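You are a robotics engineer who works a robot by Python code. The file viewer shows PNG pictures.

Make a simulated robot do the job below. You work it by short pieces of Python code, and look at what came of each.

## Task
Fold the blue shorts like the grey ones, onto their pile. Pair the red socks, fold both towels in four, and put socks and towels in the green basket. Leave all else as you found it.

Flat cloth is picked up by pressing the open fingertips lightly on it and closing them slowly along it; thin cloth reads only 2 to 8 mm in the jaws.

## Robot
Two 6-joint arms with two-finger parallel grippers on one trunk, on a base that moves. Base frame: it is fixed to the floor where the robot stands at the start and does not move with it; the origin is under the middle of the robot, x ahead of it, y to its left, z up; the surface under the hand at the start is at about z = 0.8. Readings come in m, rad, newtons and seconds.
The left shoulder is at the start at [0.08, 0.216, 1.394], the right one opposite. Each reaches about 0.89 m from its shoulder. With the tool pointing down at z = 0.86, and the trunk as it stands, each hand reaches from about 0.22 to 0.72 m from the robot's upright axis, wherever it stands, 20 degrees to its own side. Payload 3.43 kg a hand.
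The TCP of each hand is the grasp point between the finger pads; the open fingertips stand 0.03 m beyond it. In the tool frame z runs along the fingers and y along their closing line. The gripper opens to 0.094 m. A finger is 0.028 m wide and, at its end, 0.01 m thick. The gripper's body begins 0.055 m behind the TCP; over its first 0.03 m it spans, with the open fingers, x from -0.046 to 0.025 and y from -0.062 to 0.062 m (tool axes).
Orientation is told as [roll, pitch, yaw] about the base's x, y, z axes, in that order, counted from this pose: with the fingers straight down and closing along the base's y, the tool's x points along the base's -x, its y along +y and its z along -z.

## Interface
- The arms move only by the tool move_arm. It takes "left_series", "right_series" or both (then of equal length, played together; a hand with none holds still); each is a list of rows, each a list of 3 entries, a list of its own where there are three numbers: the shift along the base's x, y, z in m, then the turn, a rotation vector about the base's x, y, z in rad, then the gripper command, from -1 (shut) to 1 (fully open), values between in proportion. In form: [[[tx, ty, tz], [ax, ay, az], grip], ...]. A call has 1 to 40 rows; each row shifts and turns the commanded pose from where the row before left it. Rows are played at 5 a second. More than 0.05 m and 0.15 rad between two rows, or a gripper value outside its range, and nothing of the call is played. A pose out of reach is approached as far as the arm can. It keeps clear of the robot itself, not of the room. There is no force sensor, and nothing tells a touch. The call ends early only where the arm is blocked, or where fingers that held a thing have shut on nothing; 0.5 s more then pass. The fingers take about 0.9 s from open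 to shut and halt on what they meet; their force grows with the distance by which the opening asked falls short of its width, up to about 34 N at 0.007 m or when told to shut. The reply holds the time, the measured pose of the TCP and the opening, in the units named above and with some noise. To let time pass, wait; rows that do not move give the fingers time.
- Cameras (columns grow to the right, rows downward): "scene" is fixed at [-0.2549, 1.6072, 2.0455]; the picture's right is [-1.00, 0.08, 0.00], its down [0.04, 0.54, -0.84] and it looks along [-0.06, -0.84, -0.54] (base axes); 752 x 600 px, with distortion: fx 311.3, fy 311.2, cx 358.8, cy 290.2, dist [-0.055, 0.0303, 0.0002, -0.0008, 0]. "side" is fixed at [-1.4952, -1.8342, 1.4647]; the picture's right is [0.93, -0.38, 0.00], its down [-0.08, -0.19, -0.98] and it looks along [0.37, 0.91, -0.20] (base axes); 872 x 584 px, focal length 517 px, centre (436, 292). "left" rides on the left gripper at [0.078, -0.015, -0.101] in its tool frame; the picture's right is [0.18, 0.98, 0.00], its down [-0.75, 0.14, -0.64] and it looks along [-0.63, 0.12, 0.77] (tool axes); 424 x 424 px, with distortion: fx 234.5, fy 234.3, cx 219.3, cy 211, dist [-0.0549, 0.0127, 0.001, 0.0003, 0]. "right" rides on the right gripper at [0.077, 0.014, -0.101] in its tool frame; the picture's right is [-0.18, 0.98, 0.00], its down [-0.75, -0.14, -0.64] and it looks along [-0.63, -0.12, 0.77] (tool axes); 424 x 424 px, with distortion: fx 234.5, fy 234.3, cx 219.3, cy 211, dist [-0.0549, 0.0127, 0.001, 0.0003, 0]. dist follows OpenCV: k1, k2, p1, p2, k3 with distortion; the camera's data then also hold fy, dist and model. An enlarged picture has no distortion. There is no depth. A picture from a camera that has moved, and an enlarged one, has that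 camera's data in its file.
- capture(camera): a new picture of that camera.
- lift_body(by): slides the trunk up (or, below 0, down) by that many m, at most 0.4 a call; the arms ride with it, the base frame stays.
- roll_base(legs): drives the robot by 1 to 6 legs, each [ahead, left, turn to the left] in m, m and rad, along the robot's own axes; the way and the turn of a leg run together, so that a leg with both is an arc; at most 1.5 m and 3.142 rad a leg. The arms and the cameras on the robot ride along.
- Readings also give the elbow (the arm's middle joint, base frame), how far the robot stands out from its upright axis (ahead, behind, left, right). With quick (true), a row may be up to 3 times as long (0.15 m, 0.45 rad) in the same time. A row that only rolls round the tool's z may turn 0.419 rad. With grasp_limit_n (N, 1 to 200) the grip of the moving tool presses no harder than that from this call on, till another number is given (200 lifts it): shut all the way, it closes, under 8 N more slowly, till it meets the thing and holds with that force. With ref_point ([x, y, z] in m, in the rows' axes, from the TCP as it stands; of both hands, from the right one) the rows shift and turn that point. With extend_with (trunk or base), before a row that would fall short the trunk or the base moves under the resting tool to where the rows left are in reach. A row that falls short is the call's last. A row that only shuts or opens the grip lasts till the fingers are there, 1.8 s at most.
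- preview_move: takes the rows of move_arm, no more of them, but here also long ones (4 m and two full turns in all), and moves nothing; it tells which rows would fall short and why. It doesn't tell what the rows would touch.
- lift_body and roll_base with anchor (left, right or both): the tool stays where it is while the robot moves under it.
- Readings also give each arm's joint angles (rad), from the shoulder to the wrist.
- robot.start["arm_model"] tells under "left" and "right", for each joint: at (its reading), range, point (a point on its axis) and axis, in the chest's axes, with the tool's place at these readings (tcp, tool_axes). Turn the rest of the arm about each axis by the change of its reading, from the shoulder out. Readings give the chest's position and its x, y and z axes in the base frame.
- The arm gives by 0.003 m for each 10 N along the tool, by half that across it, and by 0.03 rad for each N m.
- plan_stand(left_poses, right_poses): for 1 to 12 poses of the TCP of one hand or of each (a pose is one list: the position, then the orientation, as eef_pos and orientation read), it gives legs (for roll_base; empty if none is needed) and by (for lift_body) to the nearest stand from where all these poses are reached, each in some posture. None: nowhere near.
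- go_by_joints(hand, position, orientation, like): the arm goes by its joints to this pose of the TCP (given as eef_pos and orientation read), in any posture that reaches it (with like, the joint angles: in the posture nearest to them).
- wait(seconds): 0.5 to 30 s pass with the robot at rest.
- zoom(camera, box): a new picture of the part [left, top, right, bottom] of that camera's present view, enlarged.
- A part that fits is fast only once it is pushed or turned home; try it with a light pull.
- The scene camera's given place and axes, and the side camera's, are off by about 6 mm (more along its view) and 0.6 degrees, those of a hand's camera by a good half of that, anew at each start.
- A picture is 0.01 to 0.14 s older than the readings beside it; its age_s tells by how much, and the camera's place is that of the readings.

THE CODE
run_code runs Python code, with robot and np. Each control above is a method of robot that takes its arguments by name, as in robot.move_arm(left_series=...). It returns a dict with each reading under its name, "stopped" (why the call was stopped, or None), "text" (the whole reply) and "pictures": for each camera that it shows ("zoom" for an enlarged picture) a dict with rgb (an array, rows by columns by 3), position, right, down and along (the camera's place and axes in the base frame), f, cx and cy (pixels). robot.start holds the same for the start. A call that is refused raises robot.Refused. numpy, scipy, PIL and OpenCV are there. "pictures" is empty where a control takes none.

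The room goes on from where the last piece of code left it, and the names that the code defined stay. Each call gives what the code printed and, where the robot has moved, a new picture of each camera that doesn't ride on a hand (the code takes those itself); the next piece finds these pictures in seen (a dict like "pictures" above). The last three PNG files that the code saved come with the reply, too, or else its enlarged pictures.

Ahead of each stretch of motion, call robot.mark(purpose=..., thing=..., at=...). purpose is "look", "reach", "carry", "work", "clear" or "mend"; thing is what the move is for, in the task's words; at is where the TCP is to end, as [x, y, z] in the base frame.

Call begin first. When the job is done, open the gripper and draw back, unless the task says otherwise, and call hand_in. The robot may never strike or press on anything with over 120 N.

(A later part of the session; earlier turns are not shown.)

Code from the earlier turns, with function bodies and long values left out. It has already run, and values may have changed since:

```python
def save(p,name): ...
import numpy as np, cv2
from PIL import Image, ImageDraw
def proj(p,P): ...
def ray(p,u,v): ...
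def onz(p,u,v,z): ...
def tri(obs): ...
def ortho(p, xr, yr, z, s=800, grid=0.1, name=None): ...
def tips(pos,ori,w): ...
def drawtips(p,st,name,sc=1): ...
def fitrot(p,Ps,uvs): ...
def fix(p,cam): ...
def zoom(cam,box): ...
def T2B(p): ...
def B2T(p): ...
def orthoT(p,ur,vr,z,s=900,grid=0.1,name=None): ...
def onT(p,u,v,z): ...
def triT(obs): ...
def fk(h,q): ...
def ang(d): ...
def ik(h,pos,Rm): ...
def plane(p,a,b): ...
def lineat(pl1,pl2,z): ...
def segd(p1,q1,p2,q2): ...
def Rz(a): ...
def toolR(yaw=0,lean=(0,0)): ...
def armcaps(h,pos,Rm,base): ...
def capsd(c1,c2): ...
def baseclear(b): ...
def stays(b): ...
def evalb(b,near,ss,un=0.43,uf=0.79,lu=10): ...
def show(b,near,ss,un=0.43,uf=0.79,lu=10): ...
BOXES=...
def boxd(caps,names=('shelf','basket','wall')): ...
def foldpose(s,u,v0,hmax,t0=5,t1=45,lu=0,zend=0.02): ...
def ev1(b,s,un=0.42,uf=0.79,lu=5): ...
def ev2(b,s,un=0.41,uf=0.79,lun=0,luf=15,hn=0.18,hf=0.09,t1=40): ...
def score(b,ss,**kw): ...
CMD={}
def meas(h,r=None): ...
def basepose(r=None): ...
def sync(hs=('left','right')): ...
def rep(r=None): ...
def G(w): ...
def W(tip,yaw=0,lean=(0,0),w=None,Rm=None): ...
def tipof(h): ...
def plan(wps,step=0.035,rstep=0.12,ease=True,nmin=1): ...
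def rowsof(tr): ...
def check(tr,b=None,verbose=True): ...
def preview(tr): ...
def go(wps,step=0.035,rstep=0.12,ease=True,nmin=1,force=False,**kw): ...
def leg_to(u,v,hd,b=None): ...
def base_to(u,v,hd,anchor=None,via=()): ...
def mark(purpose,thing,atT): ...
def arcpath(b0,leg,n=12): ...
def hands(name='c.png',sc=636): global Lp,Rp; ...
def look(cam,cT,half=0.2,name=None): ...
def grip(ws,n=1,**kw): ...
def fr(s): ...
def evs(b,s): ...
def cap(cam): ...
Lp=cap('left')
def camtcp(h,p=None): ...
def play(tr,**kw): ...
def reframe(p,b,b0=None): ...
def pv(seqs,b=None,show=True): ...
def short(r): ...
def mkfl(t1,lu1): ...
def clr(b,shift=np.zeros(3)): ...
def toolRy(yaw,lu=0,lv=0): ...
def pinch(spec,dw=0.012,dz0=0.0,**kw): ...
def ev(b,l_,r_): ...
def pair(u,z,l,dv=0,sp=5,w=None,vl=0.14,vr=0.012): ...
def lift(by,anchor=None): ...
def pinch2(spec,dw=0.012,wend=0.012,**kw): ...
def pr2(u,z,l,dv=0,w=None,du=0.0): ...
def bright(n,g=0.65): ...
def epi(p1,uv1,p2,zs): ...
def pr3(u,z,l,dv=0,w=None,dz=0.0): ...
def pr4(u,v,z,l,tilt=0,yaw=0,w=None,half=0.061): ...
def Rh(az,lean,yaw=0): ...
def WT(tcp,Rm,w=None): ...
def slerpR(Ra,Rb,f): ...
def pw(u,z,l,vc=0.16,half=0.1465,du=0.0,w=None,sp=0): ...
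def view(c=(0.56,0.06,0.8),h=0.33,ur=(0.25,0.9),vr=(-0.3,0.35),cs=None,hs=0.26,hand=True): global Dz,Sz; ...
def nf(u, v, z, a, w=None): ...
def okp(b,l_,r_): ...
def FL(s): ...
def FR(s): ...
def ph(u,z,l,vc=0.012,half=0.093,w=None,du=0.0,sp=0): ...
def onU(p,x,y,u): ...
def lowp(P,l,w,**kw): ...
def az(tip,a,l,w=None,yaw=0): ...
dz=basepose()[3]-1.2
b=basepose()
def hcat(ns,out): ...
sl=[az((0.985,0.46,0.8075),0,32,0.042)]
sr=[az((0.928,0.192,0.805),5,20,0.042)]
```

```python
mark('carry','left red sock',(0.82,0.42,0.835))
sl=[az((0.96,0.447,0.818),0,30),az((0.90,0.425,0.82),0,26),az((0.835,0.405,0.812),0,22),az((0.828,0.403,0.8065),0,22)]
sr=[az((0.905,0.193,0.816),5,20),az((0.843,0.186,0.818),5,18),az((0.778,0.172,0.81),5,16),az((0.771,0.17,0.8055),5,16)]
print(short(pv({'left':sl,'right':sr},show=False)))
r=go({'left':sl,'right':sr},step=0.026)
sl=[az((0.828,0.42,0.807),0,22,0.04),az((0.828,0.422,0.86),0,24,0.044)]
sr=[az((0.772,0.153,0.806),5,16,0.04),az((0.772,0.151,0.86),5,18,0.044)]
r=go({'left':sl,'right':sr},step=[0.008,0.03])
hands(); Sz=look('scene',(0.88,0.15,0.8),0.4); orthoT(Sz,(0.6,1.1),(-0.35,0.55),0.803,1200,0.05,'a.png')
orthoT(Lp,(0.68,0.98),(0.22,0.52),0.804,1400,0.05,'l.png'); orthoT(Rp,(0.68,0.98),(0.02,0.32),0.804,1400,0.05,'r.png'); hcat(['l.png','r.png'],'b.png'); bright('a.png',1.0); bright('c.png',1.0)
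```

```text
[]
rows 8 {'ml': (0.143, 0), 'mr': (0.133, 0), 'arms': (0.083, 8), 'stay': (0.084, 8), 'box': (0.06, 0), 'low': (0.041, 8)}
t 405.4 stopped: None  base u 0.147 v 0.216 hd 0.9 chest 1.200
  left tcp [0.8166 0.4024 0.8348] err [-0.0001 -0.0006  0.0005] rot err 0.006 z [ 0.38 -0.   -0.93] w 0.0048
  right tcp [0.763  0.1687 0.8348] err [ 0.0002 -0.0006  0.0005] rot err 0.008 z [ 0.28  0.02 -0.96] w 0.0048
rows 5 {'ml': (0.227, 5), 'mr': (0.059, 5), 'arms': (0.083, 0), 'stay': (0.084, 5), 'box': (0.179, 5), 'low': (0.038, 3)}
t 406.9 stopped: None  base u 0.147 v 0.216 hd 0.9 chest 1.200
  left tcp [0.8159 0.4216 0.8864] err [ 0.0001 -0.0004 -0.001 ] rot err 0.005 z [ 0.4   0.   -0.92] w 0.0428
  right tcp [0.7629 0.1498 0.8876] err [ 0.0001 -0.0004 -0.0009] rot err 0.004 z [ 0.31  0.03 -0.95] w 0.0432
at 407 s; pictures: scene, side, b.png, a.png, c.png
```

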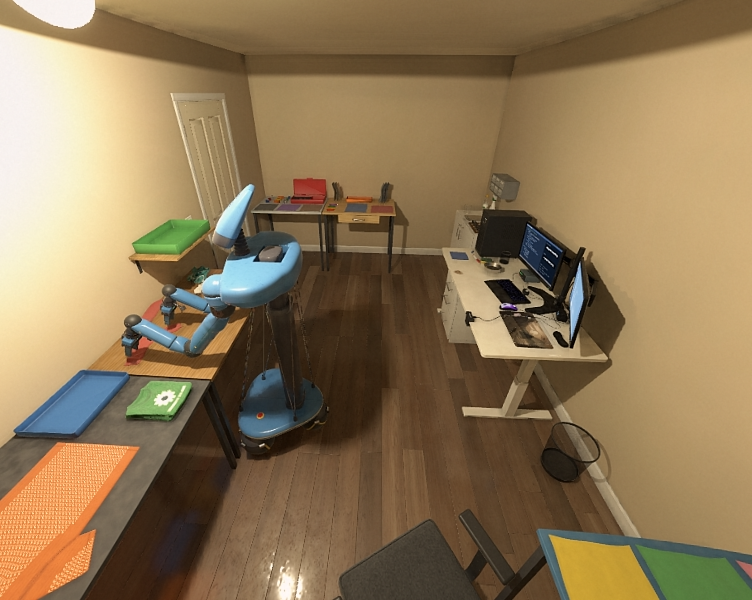

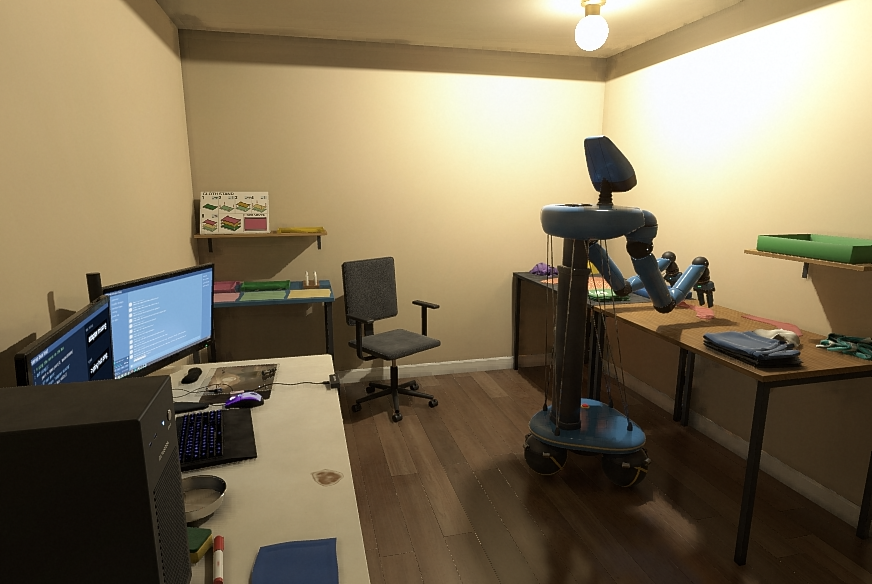

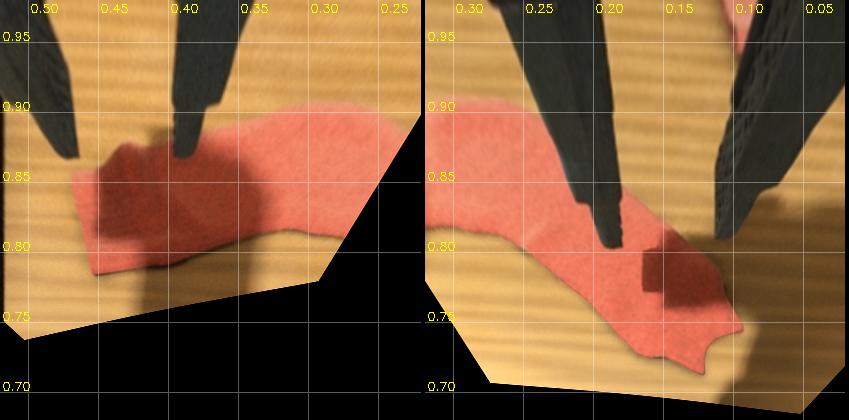

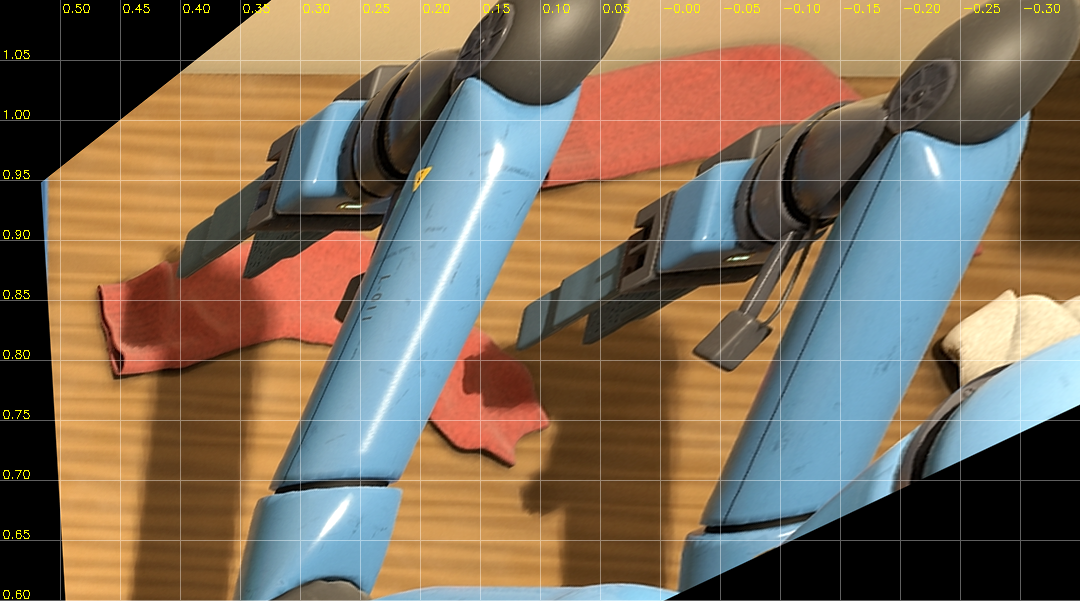

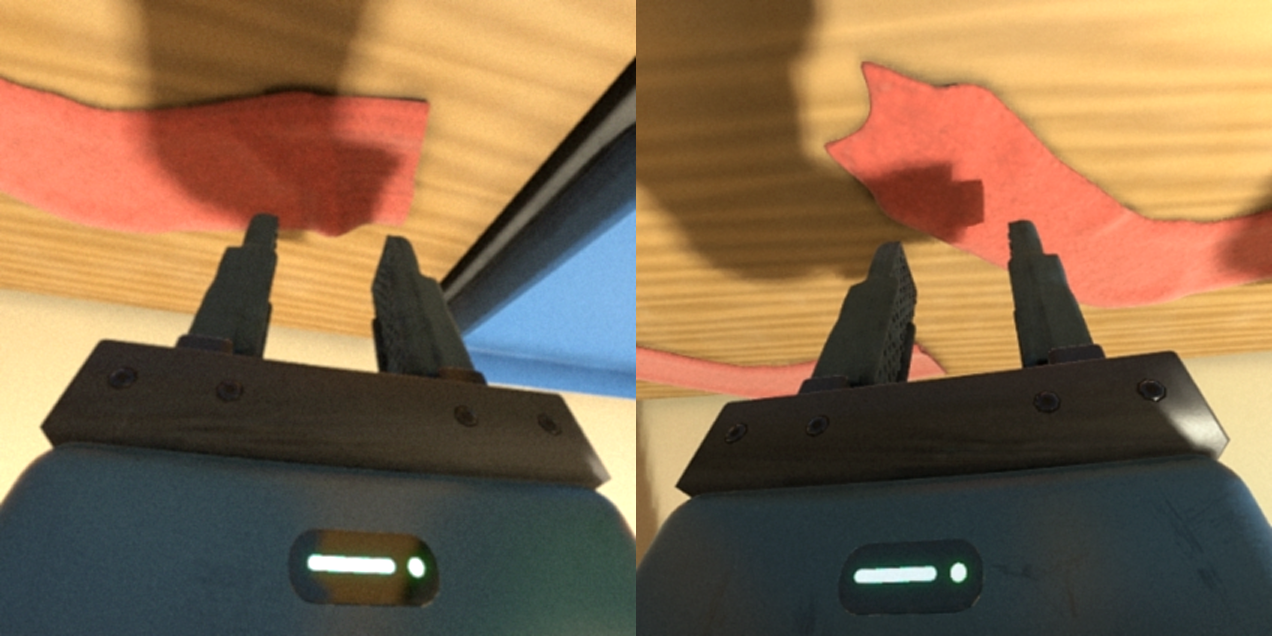

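```python
BOXES['pile']=((0.35,0.66),(-0.59,-0.235),(0.8,0.88))
BOXES['wt']=((0.66,0.87),(-0.43,-0.19),(0.8,0.855))
def ev2(b,l_,r_):
    c1,m1=armcaps('left',l_[0],l_[1],b); c2,m2=armcaps('right',r_[0],r_[1],b)
    if not(c1 and c2): return (round(m1,2),round(m2,2))
    f=lambda c:c[:4]+c[5:]
    return dict(m=(round(m1,2),round(m2,2)),arms=round(capsd(c1,c2),3),stay=(round(capsd(c1,stays(b)),3),round(capsd(c2,stays(b)),3)),box=(round(boxd(c1),3),round(boxd(c2),3)),low=(round(boxd(f(c1),('table','pile')),3),round(boxd(f(c2),('table','pile')),3)))
np.set_printoptions(legacy='1.25')
b2=(0.168,-0.05,0,1.2)
P=[(az((0.965,0.062,0.84),0,28),az((0.912,-0.203,0.838),5,16)),(az((0.987,0.062,0.8075),0,30),az((0.924,-0.203,0.805),5,16)),
   (az((0.96,0.12,0.85),0,30),az((0.90,-0.11,0.848),5,18)),(az((0.93,0.3,0.86),0,28),az((0.87,0.065,0.86),5,22)),(az((0.90,0.403,0.85),0,28),az((0.843,0.17,0.85),5,26)),(az((0.828,0.403,0.813),0,22),az((0.771,0.17,0.812),5,16)),(az((0.828,0.42,0.86),0,24),az((0.771,0.153,0.86),5,20))]
for l_,r_ in P: print(ev2(b2,l_,r_),short(pv({'left':[l_],'right':[r_]},b=b2,show=False)))
```

```text
{'m': (0.4, 0.35), 'arms': 0.11, 'stay': (0.206, 0.084), 'box': (0.08, 0.041), 'low': (0.097, 0.042)} []
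{'m': (0.21, 0.37), 'arms': 0.111, 'stay': (0.206, 0.084), 'box': (0.058, 0.074), 'low': (0.06, 0.048)} []
{'m': (0.56, 0.35), 'arms': 0.078, 'stay': (0.206, 0.084), 'box': (0.085, 0.034), 'low': (0.102, 0.048)} []
{'m': (0.49, 0.38), 'arms': 0.086, 'stay': (0.206, 0.084), 'box': (0.115, 0.08), 'low': (0.108, 0.123)} []
{'m': (0.5, 0.14), 'arms': 0.087, 'stay': (0.206, 0.082), 'box': (0.145, 0.151), 'low': (0.107, 0.112)} []
{'m': (0.35, 0.28), 'arms': 0.083, 'stay': (0.206, 0.08), 'box': (0.216, 0.183), 'low': (0.067, 0.08)} []
{'m': (0.27, 0.32), 'arms': 0.117, 'stay': (0.206, 0.08), 'box': (0.216, 0.168), 'low': (0.08, 0.127)} []
at 407 s; pictures: scene, side
```

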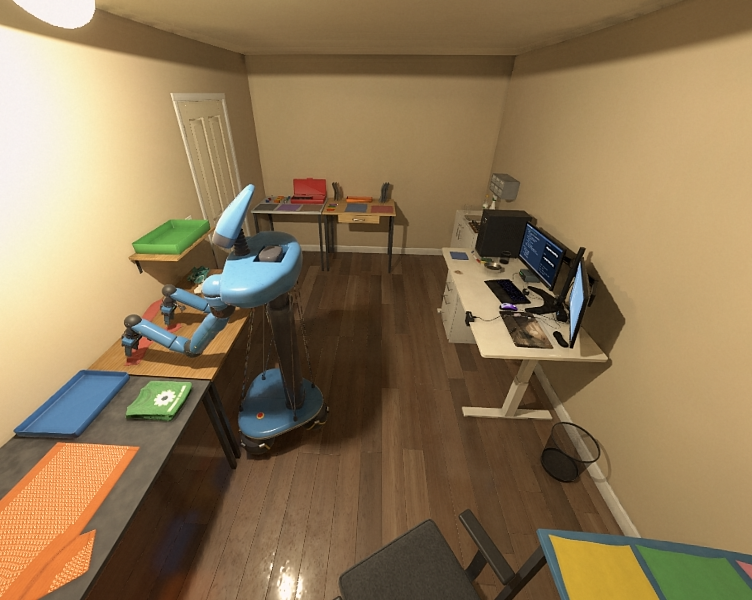

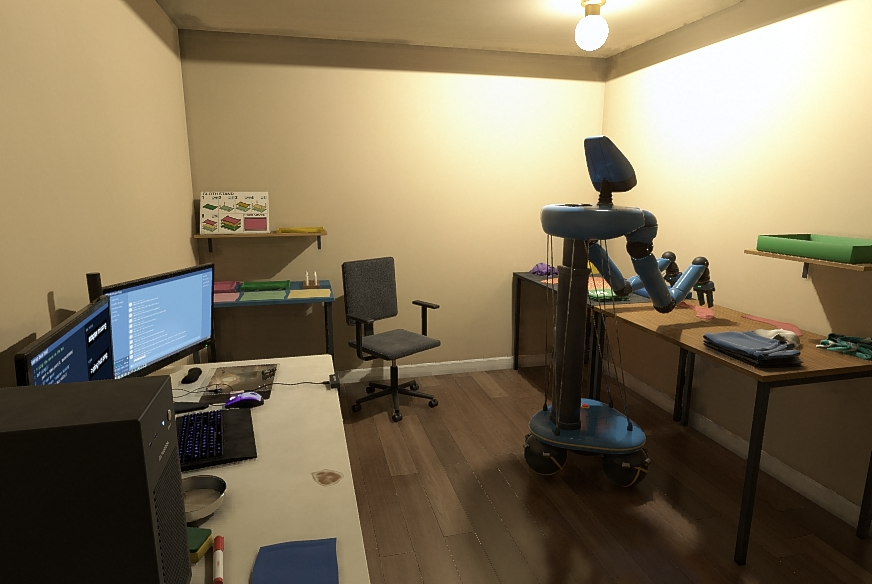

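```python
mark('reach','right red sock',(0.97,0.062,0.835))
l_,r_=P[0]; l_=reframe(l_,b2); r_=reframe(r_,b2)
r=go({'left':[(l_[0],l_[1],0.042)],'right':[(r_[0],r_[1],0.042)]},step=0.035)
base_to(0.168,-0.05,0)
print(tipof('left'),tipof('right'),ev2(basepose(),CMD['left'],CMD['right']))
hands(); orthoT(Lp,(0.8,1.1),(-0.1,0.2),0.804,1400,0.05,'l.png'); orthoT(Rp,(0.8,1.1),(-0.35,-0.05),0.804,1400,0.05,'r.png'); hcat(['l.png','r.png'],'b.png'); bright('c.png',1.0)
Sz=look('scene',(0.82,0.28,0.8),0.28); orthoT(Sz,(0.65,1.0),(0.0,0.55),0.803,1600,0.05,'a.png')
```

```text
rows 6 {'ml': (0.226, 0), 'mr': (0.058, 0), 'arms': (0.11, 6), 'stay': (0.084, 6), 'box': (0.102, 6), 'low': (0.049, 0)}
t 408.5 stopped: None  base u 0.147 v 0.216 hd 0.9 chest 1.200
  left tcp [0.9285 0.3392 0.8659] err [ 0.0001 -0.001  -0.0006] rot err 0.003 z [ 0.47  0.01 -0.88] w 0.0428
  right tcp [0.8852 0.0732 0.8662] err [-0.0002 -0.0006 -0.0006] rot err 0.010 z [ 0.28  0.02 -0.96] w 0.0432
t 410.8 stopped: None  base u 0.174 v -0.049 hd -0.3 chest 1.200
  left tcp [0.951  0.062  0.8653] err [0. 0. 0.] rot err 0.000 z [ 0.47  0.   -0.88] w 0.0428
  right tcp [ 0.9042 -0.2034  0.8656] err [0. 0. 0.] rot err 0.000 z [ 0.28  0.02 -0.96] w 0.0432
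[0.9651 0.0621 0.8388] [ 0.9125 -0.2027  0.8368] {'m': (0.45, 0.34), 'arms': 0.109, 'stay': (0.206, 0.084), 'box': (0.08, 0.042), 'low': (0.096, 0.037)}
at 411 s; pictures: scene, side, b.png, c.png, a.png
```

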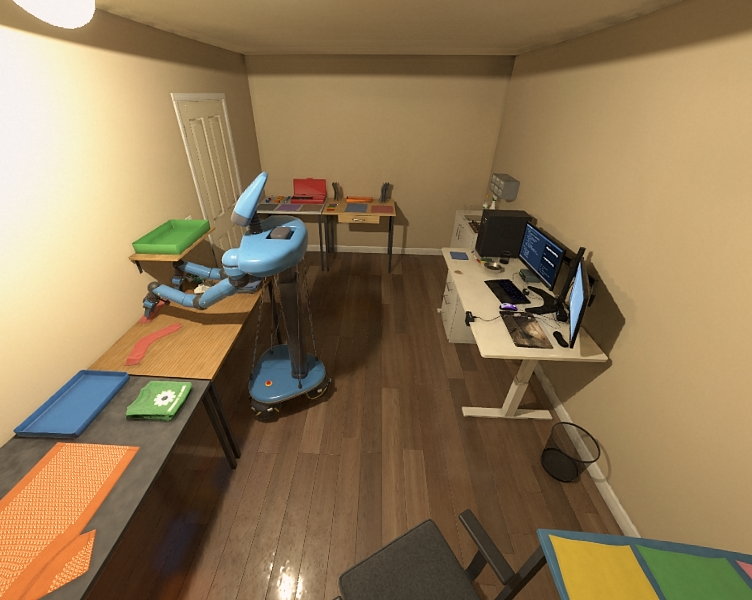

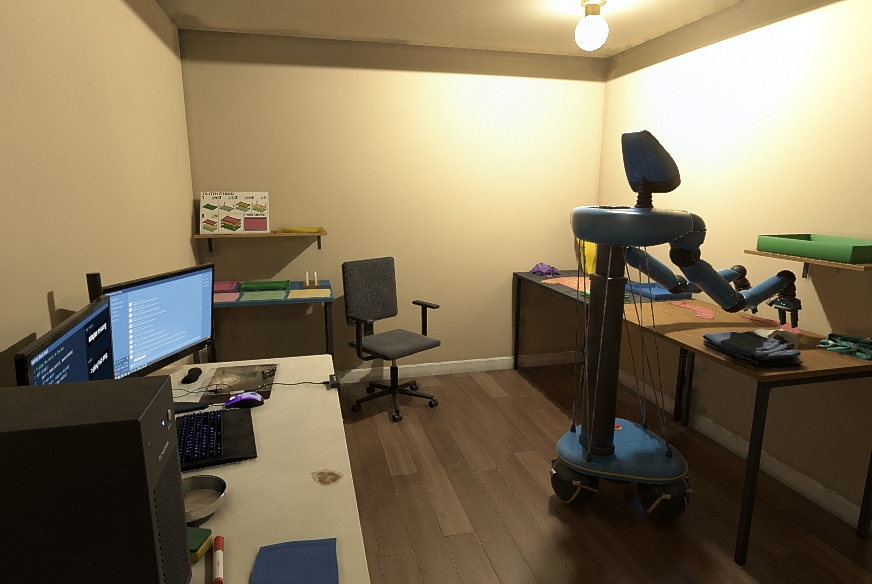

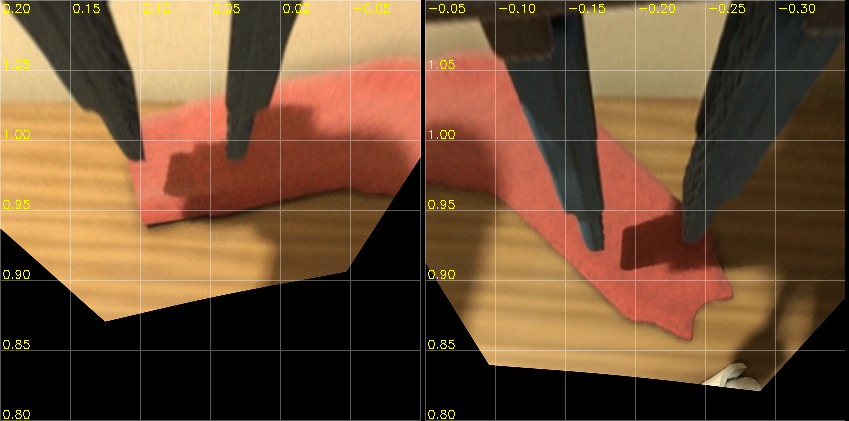

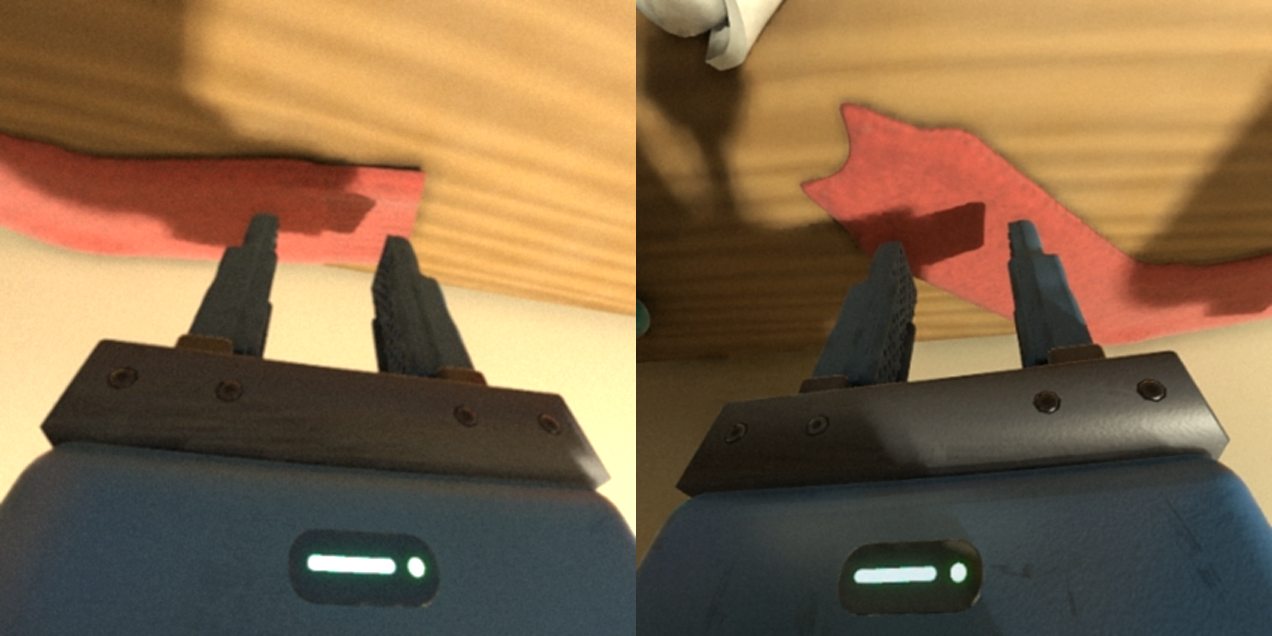

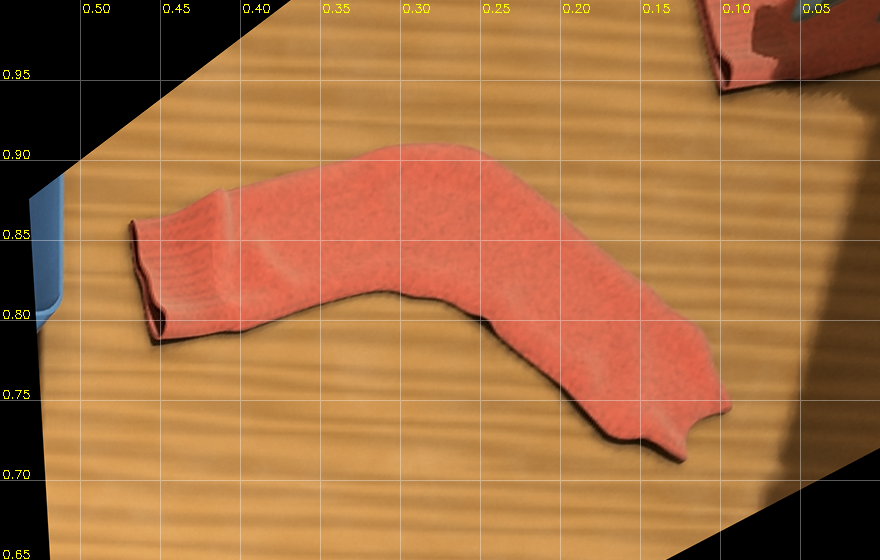

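```python
sl=[az((0.989,0.058,0.807),0,30,0.042)]; sr=[az((0.920,-0.204,0.8043),5,16,0.042)]
r=go({'left':sl,'right':sr},step=0.022)
r=pinch2({'left':sl[0],'right':sr[0]},dw=0.021)
print(r['left_grip_width'],r['right_grip_width'])
if min(r['left_grip_width'],r['right_grip_width'])>0.002:
    mark('carry','right red sock onto the left one',(0.82,0.405,0.84))
    sl=[az((0.96,0.062,0.822),0,30),az((0.94,0.15,0.842),0,28),az((0.93,0.30,0.856),0,27),az((0.92,0.385,0.856),0,27),az((0.885,0.403,0.845),0,25)]
    sr=[az((0.893,-0.186,0.82),5,16),az((0.877,-0.088,0.84),5,17),az((0.872,0.065,0.854),5,22),az((0.863,0.152,0.854),5,26),az((0.828,0.17,0.843),5,22)]
    print(short(pv({'left':sl,'right':sr},show=False)))
    r=go({'left':sl,'right':sr},step=0.028)
hands(); Sz=look('scene',(0.85,0.28,0.8),0.28,'b.png'); orthoT(Sz,(0.65,1.05),(0.0,0.55),0.803,1600,0.05,'a.png')
```

```text
rows 3 {'ml': (0.236, 3), 'mr': (0.336, 0), 'arms': (0.109, 0), 'stay': (0.084, 3), 'box': (0.042, 0), 'low': (0.059, 3)}
t 412.5 stopped: None  base u 0.174 v -0.049 hd -0.2 chest 1.200
  left tcp [0.9734 0.0595 0.8344] err [-0.0006  0.0015  0.0014] rot err 0.003 z [ 0.5  -0.   -0.87] w 0.0400
  right tcp [ 0.9114 -0.2029  0.8345] err [-0.0004  0.0018  0.0014] rot err 0.007 z [ 0.28  0.02 -0.96] w 0.0420
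t 419.1 stopped: None  base u 0.174 v -0.049 hd -0.2 chest 1.200
  left tcp [0.9728 0.0594 0.8344] err [-0.0012  0.0014  0.0014] rot err 0.004 z [ 0.5  -0.   -0.87] w 0.0040
  right tcp [ 0.911  -0.2027  0.8345] err [-0.0007  0.002   0.0014] rot err 0.006 z [ 0.27  0.02 -0.96] w 0.0032
0.004 0.0032
[]
rows 16 {'ml': (0.232, 0), 'mr': (0.142, 15), 'arms': (0.085, 16), 'stay': (0.081, 16), 'box': (0.038, 7), 'low': (0.059, 0)}
t 423.4 stopped: None  base u 0.174 v -0.049 hd -0.2 chest 1.200
  left tcp [0.8725 0.4041 0.8723] err [0.0002 0.0011 0.0001] rot err 0.004 z [ 0.42 -0.   -0.91] w 0.0040
  right tcp [0.8161 0.1704 0.8713] err [-0.0007  0.0014  0.0005] rot err 0.004 z [ 0.37  0.03 -0.93] w 0.0032
at 423 s; pictures: scene, side, c.png, b.png, a.png
```

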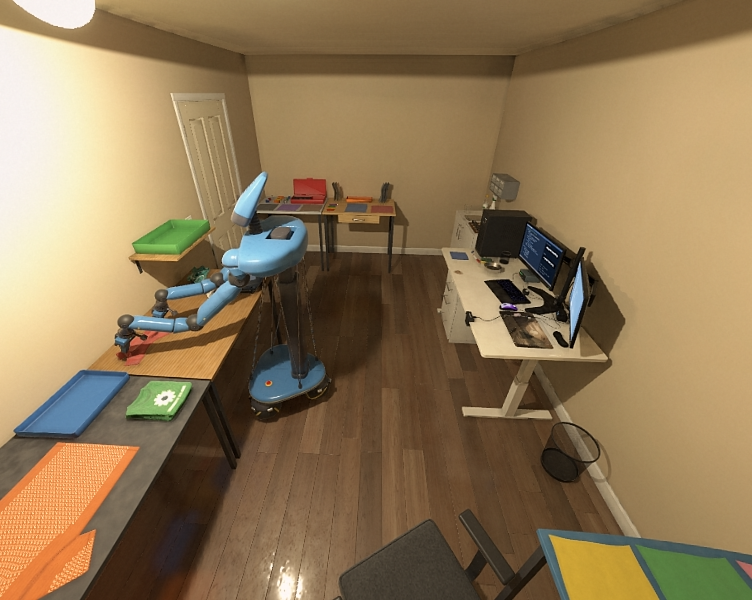

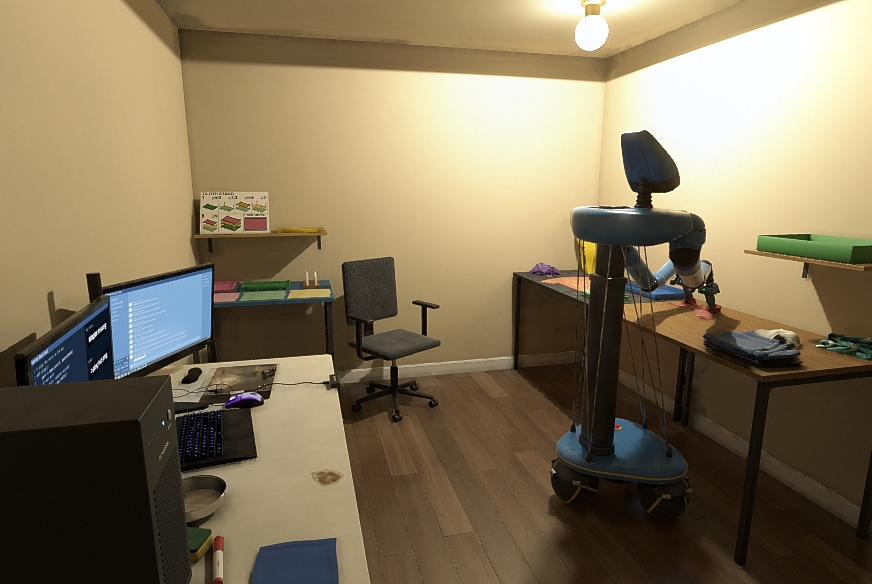

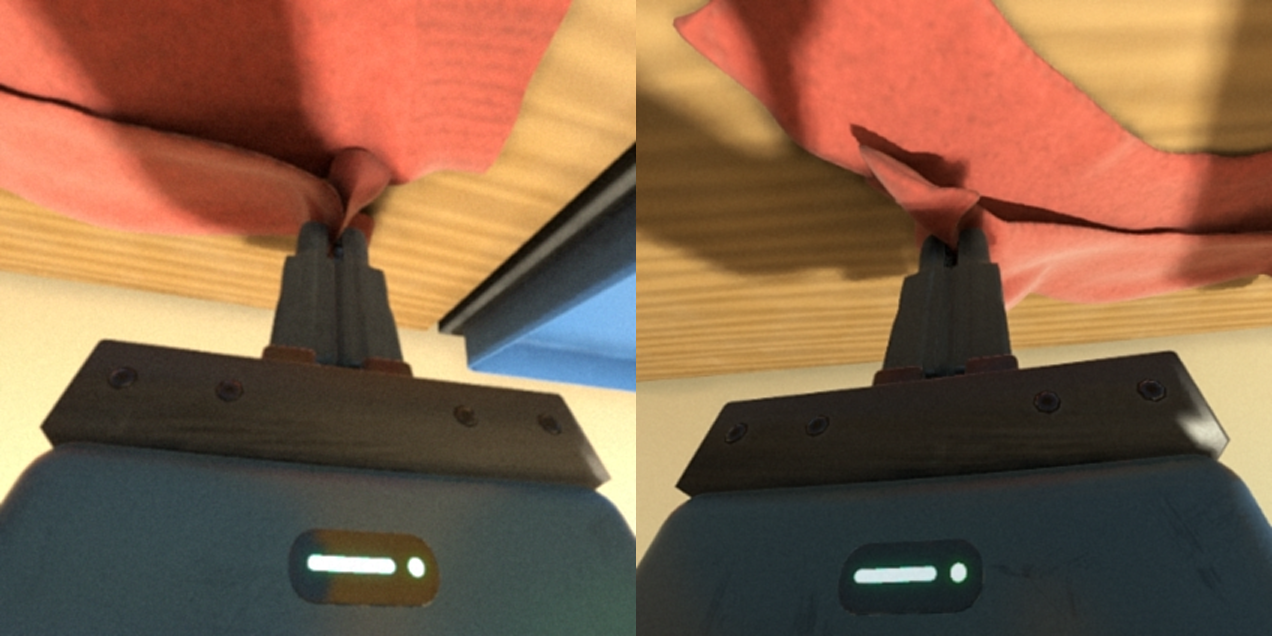

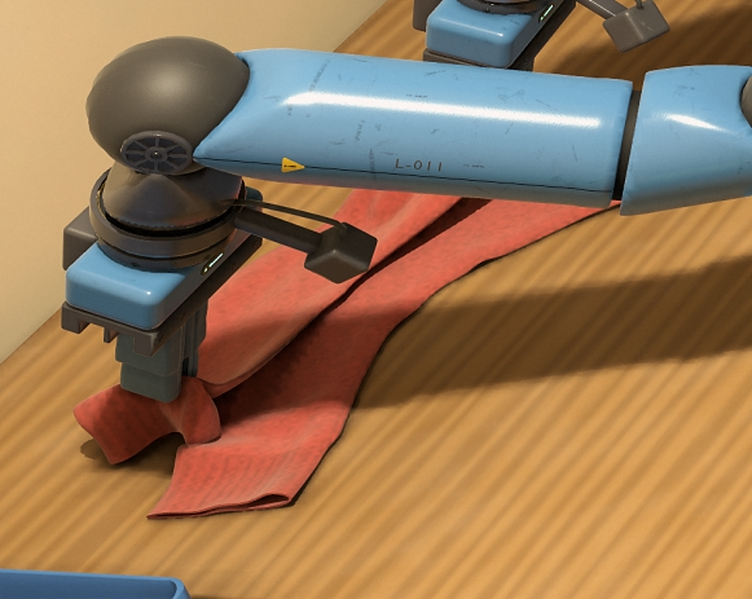

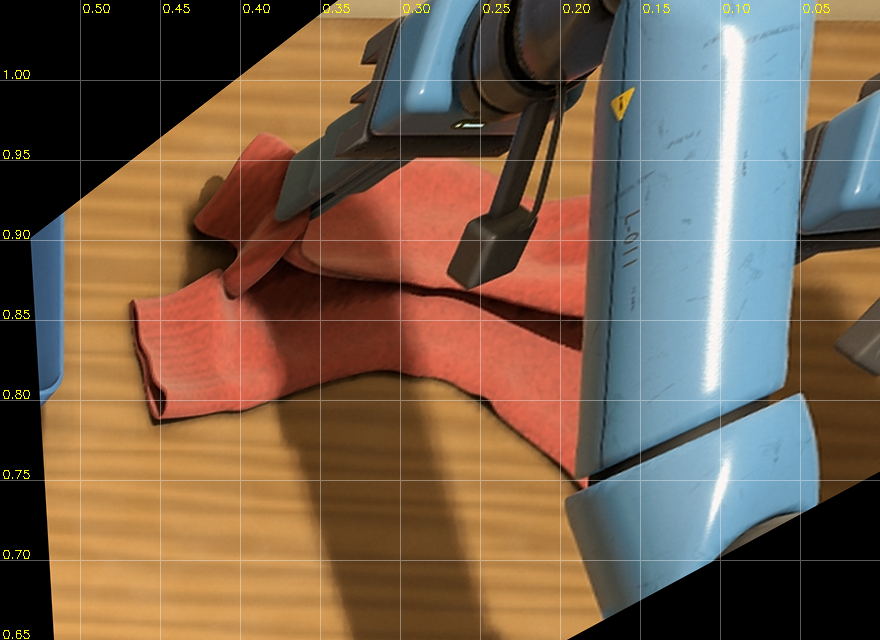

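```python
sl=[az((0.852,0.413,0.85),0,24),az((0.832,0.417,0.84),0,23),az((0.829,0.409,0.824),0,22),az((0.828,0.402,0.8135),0,22)]
sr=[az((0.795,0.16,0.848),5,20),az((0.775,0.157,0.838),5,18),az((0.772,0.164,0.822),5,17),az((0.771,0.17,0.8125),5,16)]
print(short(pv({'left':sl,'right':sr},show=False)))
r=go({'left':sl,'right':sr},step=[0.02,0.016,0.012,0.01])
hands(); Sz=look('scene',(0.83,0.28,0.8),0.26,'b.png'); orthoT(Sz,(0.65,1.05),(0.0,0.55),0.806,1600,0.05,'a.png')
```

```text
[]
rows 7 {'ml': (0.299, 4), 'mr': (0.17, 0), 'arms': (0.082, 7), 'stay': (0.08, 7), 'box': (0.153, 0), 'low': (0.063, 7)}
t 425.5 stopped: None  base u 0.174 v -0.049 hd -0.2 chest 1.200
  left tcp [0.8165 0.4034 0.8421] err [-0.0003  0.0014  0.0008] rot err 0.006 z [ 0.37 -0.   -0.93] w 0.0040
  right tcp [0.7622 0.171  0.8423] err [-0.0006  0.0017  0.001 ] rot err 0.006 z [ 0.28  0.02 -0.96] w 0.0032
at 426 s; pictures: scene, side, c.png, b.png, a.png
```

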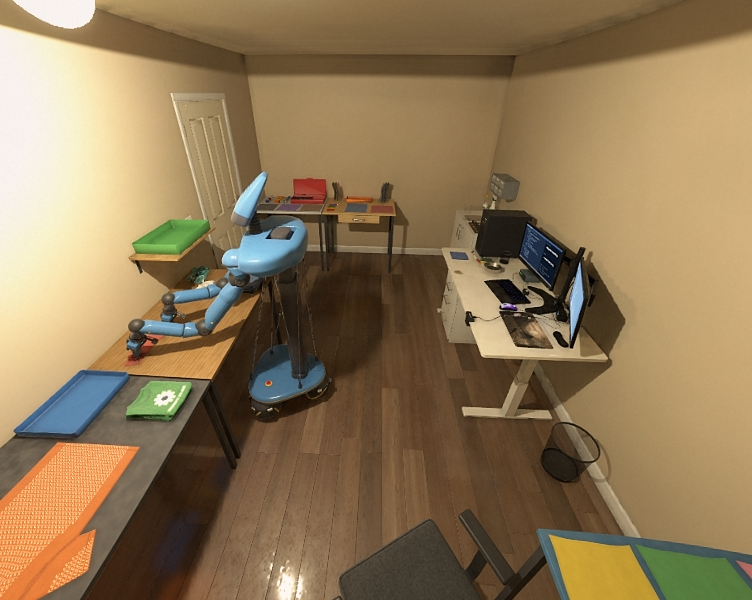

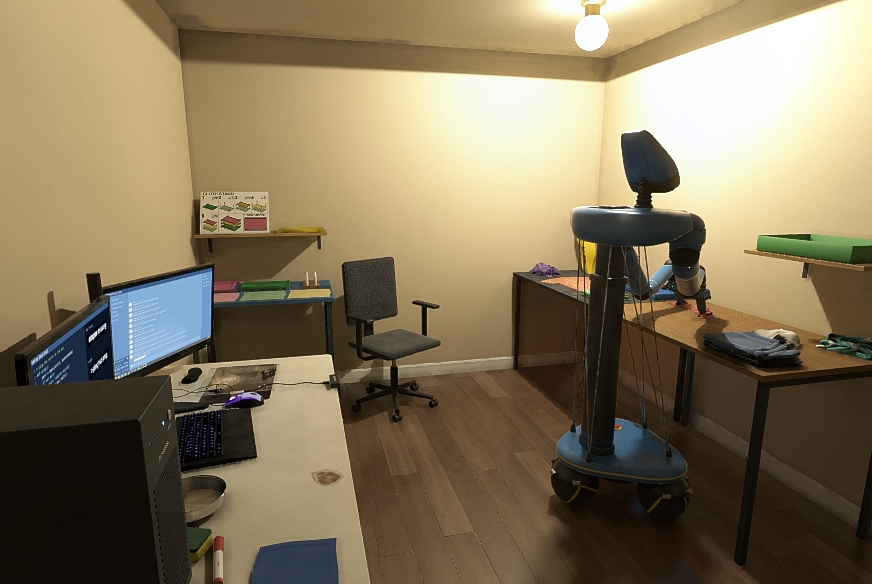

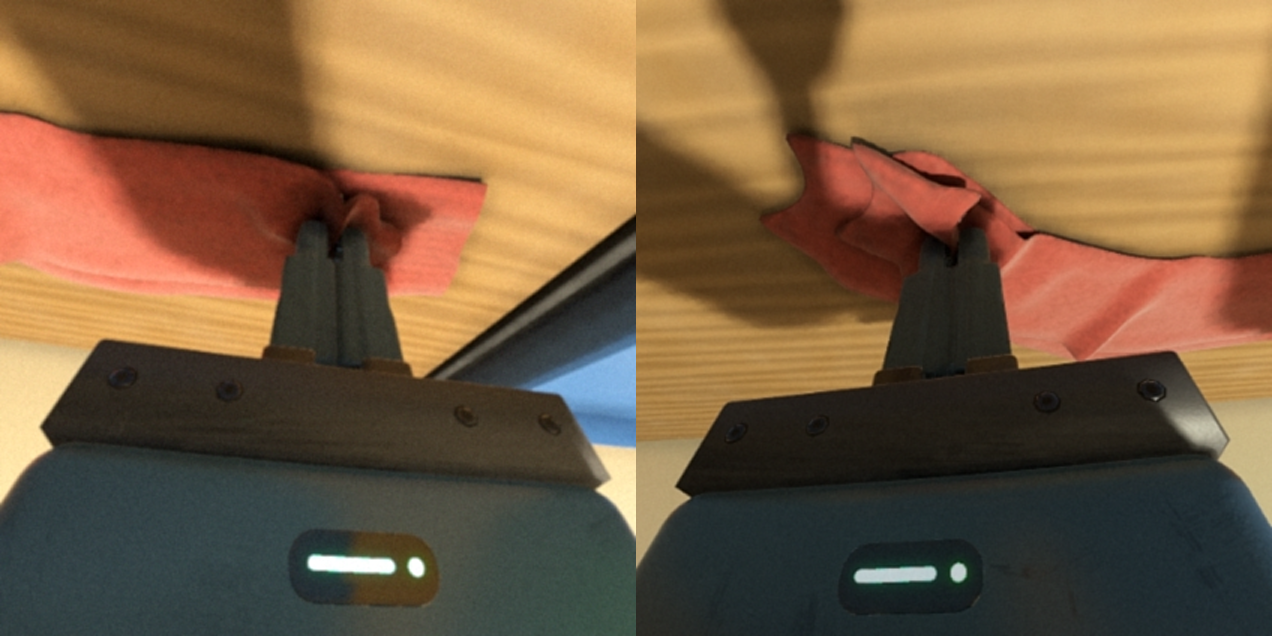

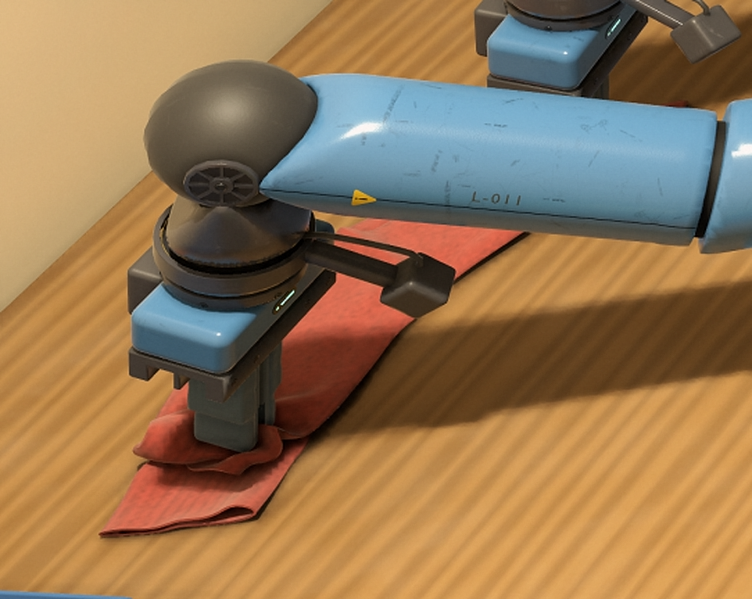

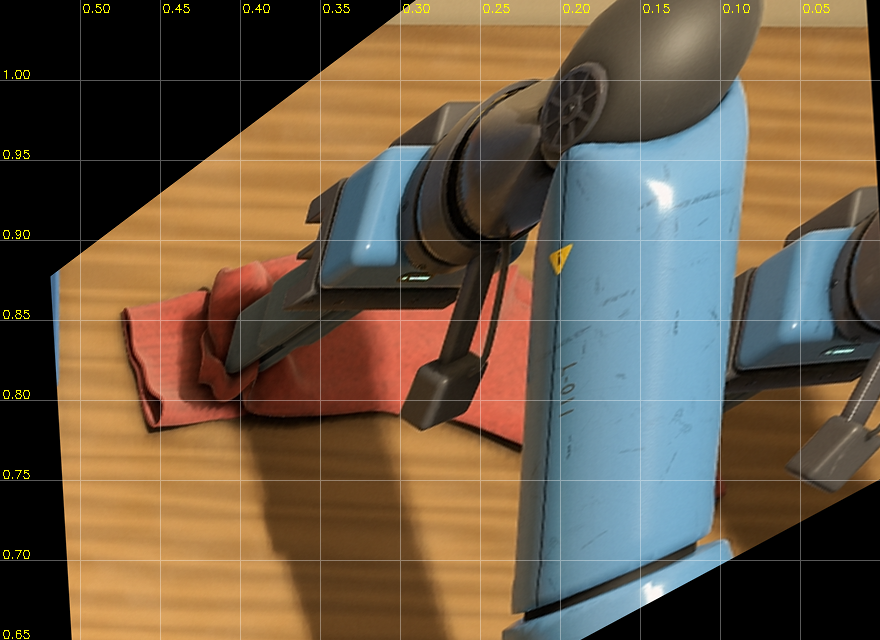

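```python
S2=look('scene',(0.83,0.42,0.81),0.09,'a.png'); La=zoom('left',[170,90,340,220]); save(La,'b.png'); bright('b.png',0.7); D2=look('side',(0.8,0.25,0.81),0.16,'c.png')
```

```text
at 426 s; pictures: a.png, b.png, c.png
```

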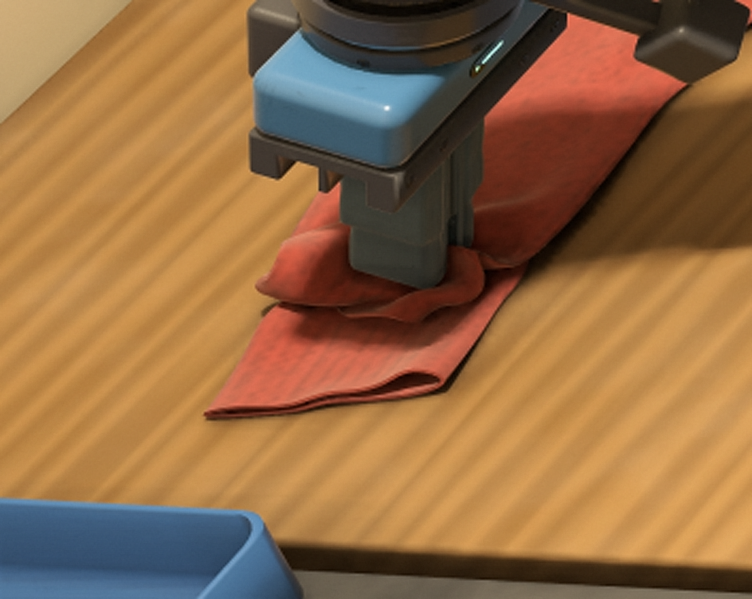

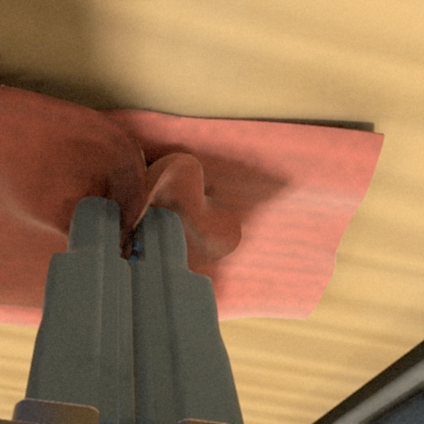

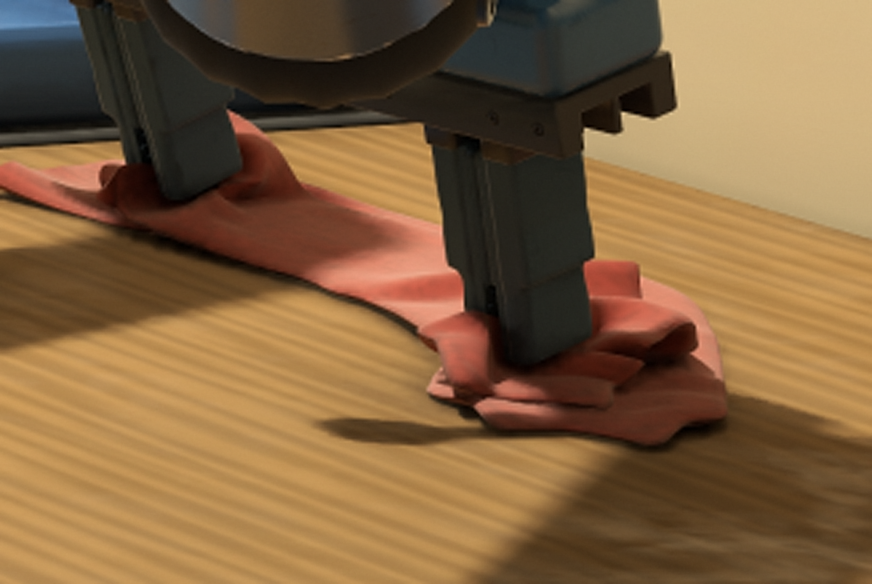

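```python
sl=[az((0.829,0.42,0.8125),0,22,0.042),az((0.829,0.423,0.862),0,24,0.046)]
sr=[az((0.772,0.152,0.8115),5,16,0.042),az((0.772,0.149,0.862),5,20,0.046)]
r=go({'left':sl,'right':sr},step=[0.007,0.03])
hands(); Sz=look('scene',(0.82,0.28,0.8),0.26); orthoT(Sz,(0.65,1.0),(0.0,0.55),0.806,1600,0.05,'a.png')
orthoT(Lp,(0.68,0.98),(0.22,0.52),0.807,1400,0.05,'l.png'); orthoT(Rp,(0.68,0.98),(0.02,0.32),0.807,1400,0.05,'r.png'); hcat(['l.png','r.png'],'b.png'); bright('a.png',1.0); bright('c.png',1.0)
```

```text
rows 6 {'ml': (0.255, 6), 'mr': (0.293, 6), 'arms': (0.082, 0), 'stay': (0.079, 6), 'box': (0.164, 6), 'low': (0.063, 0)}
t 427.2 stopped: None  base u 0.174 v -0.049 hd -0.2 chest 1.200
  left tcp [0.8173 0.4237 0.8895] err [0.0005 0.0007 0.0001] rot err 0.003 z [ 0.41  0.   -0.91] w 0.0460
  right tcp [0.7622 0.1496 0.8908] err [0.0004 0.0015 0.0006] rot err 0.005 z [ 0.34  0.03 -0.94] w 0.0456
at 427 s; pictures: scene, side, b.png, a.png, c.png
```

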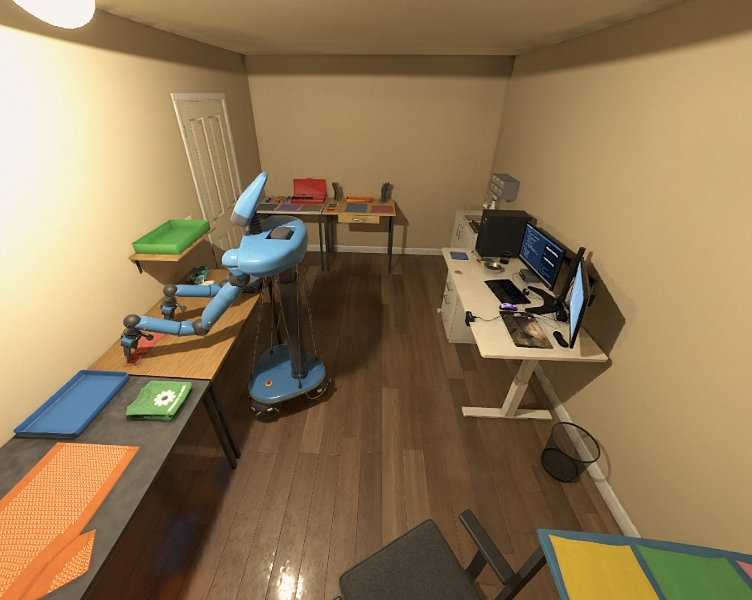

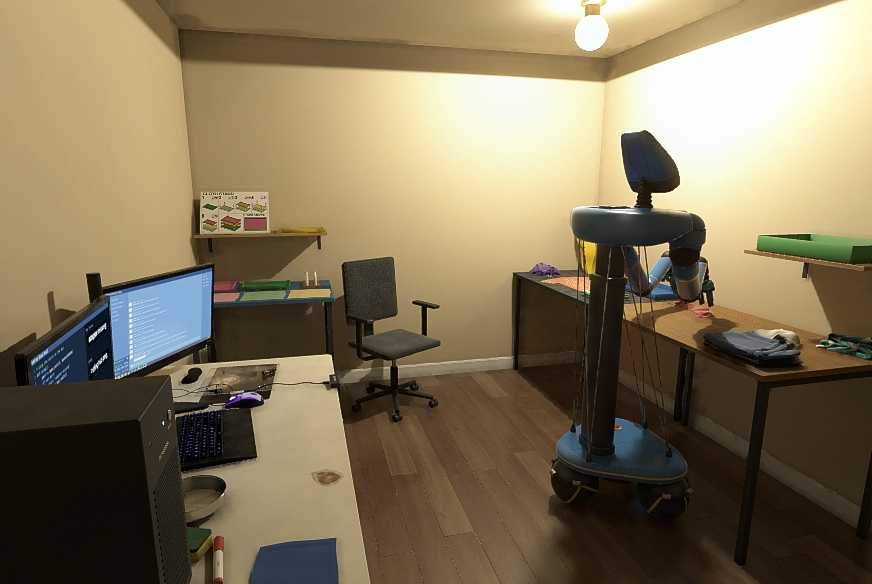

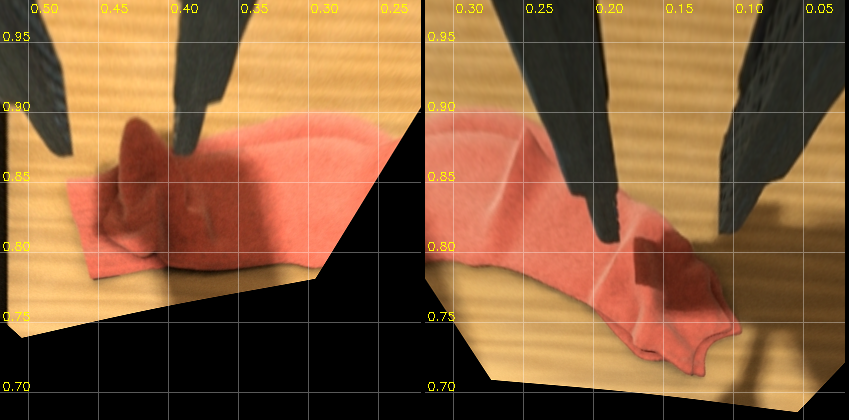

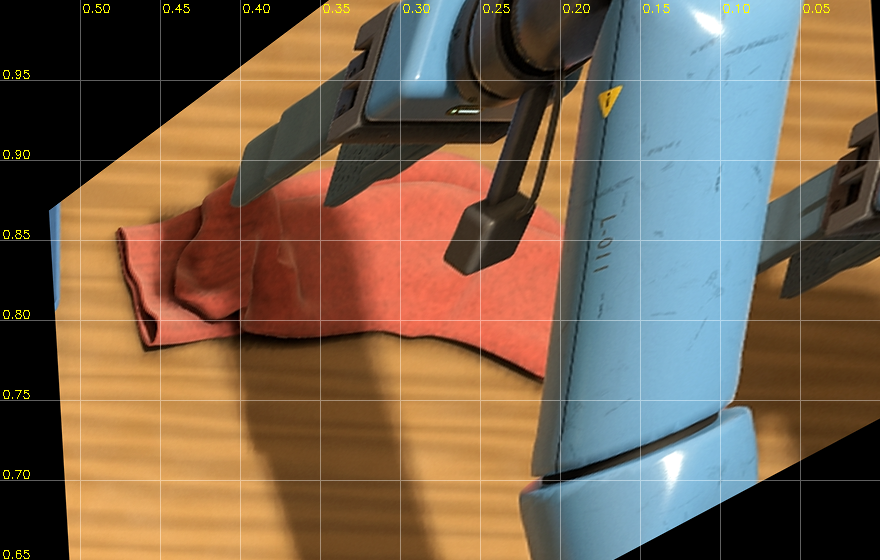

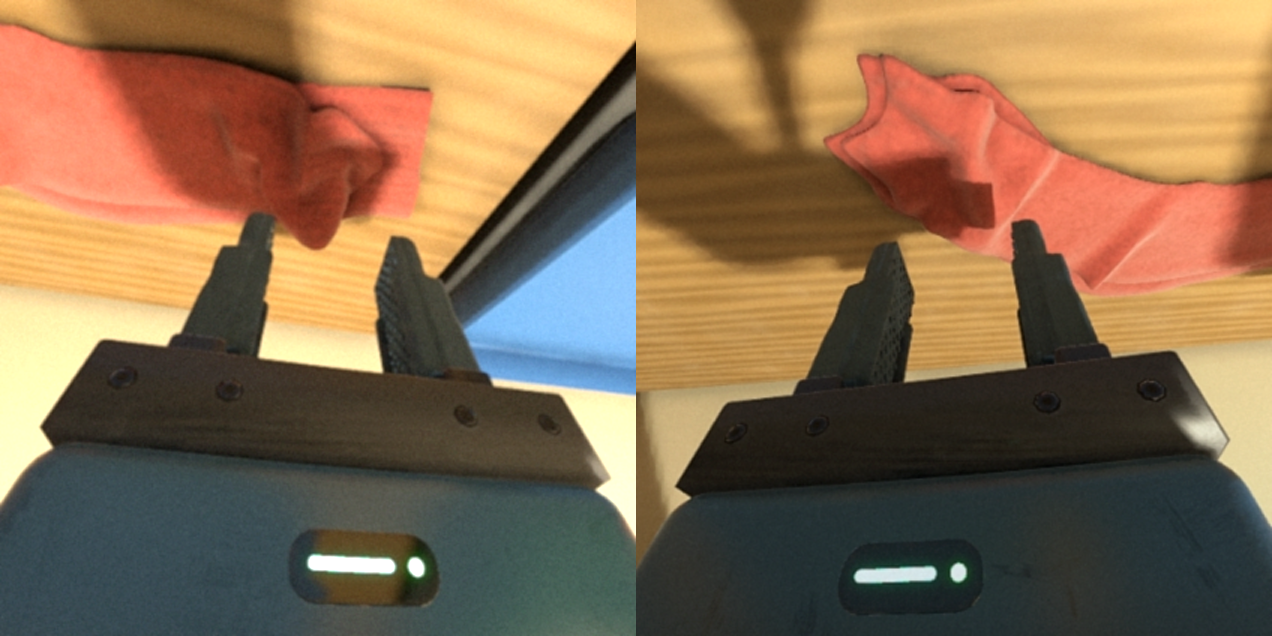

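```python
S2=look('scene',(0.83,0.42,0.81),0.08,'a.png'); La=zoom('left',[160,40,310,190]); save(La,'b.png'); bright('b.png',0.7); D2=look('side',(0.83,0.42,0.81),0.1,'c.png')
```

```text
at 427 s; pictures: a.png, b.png, c.png
```

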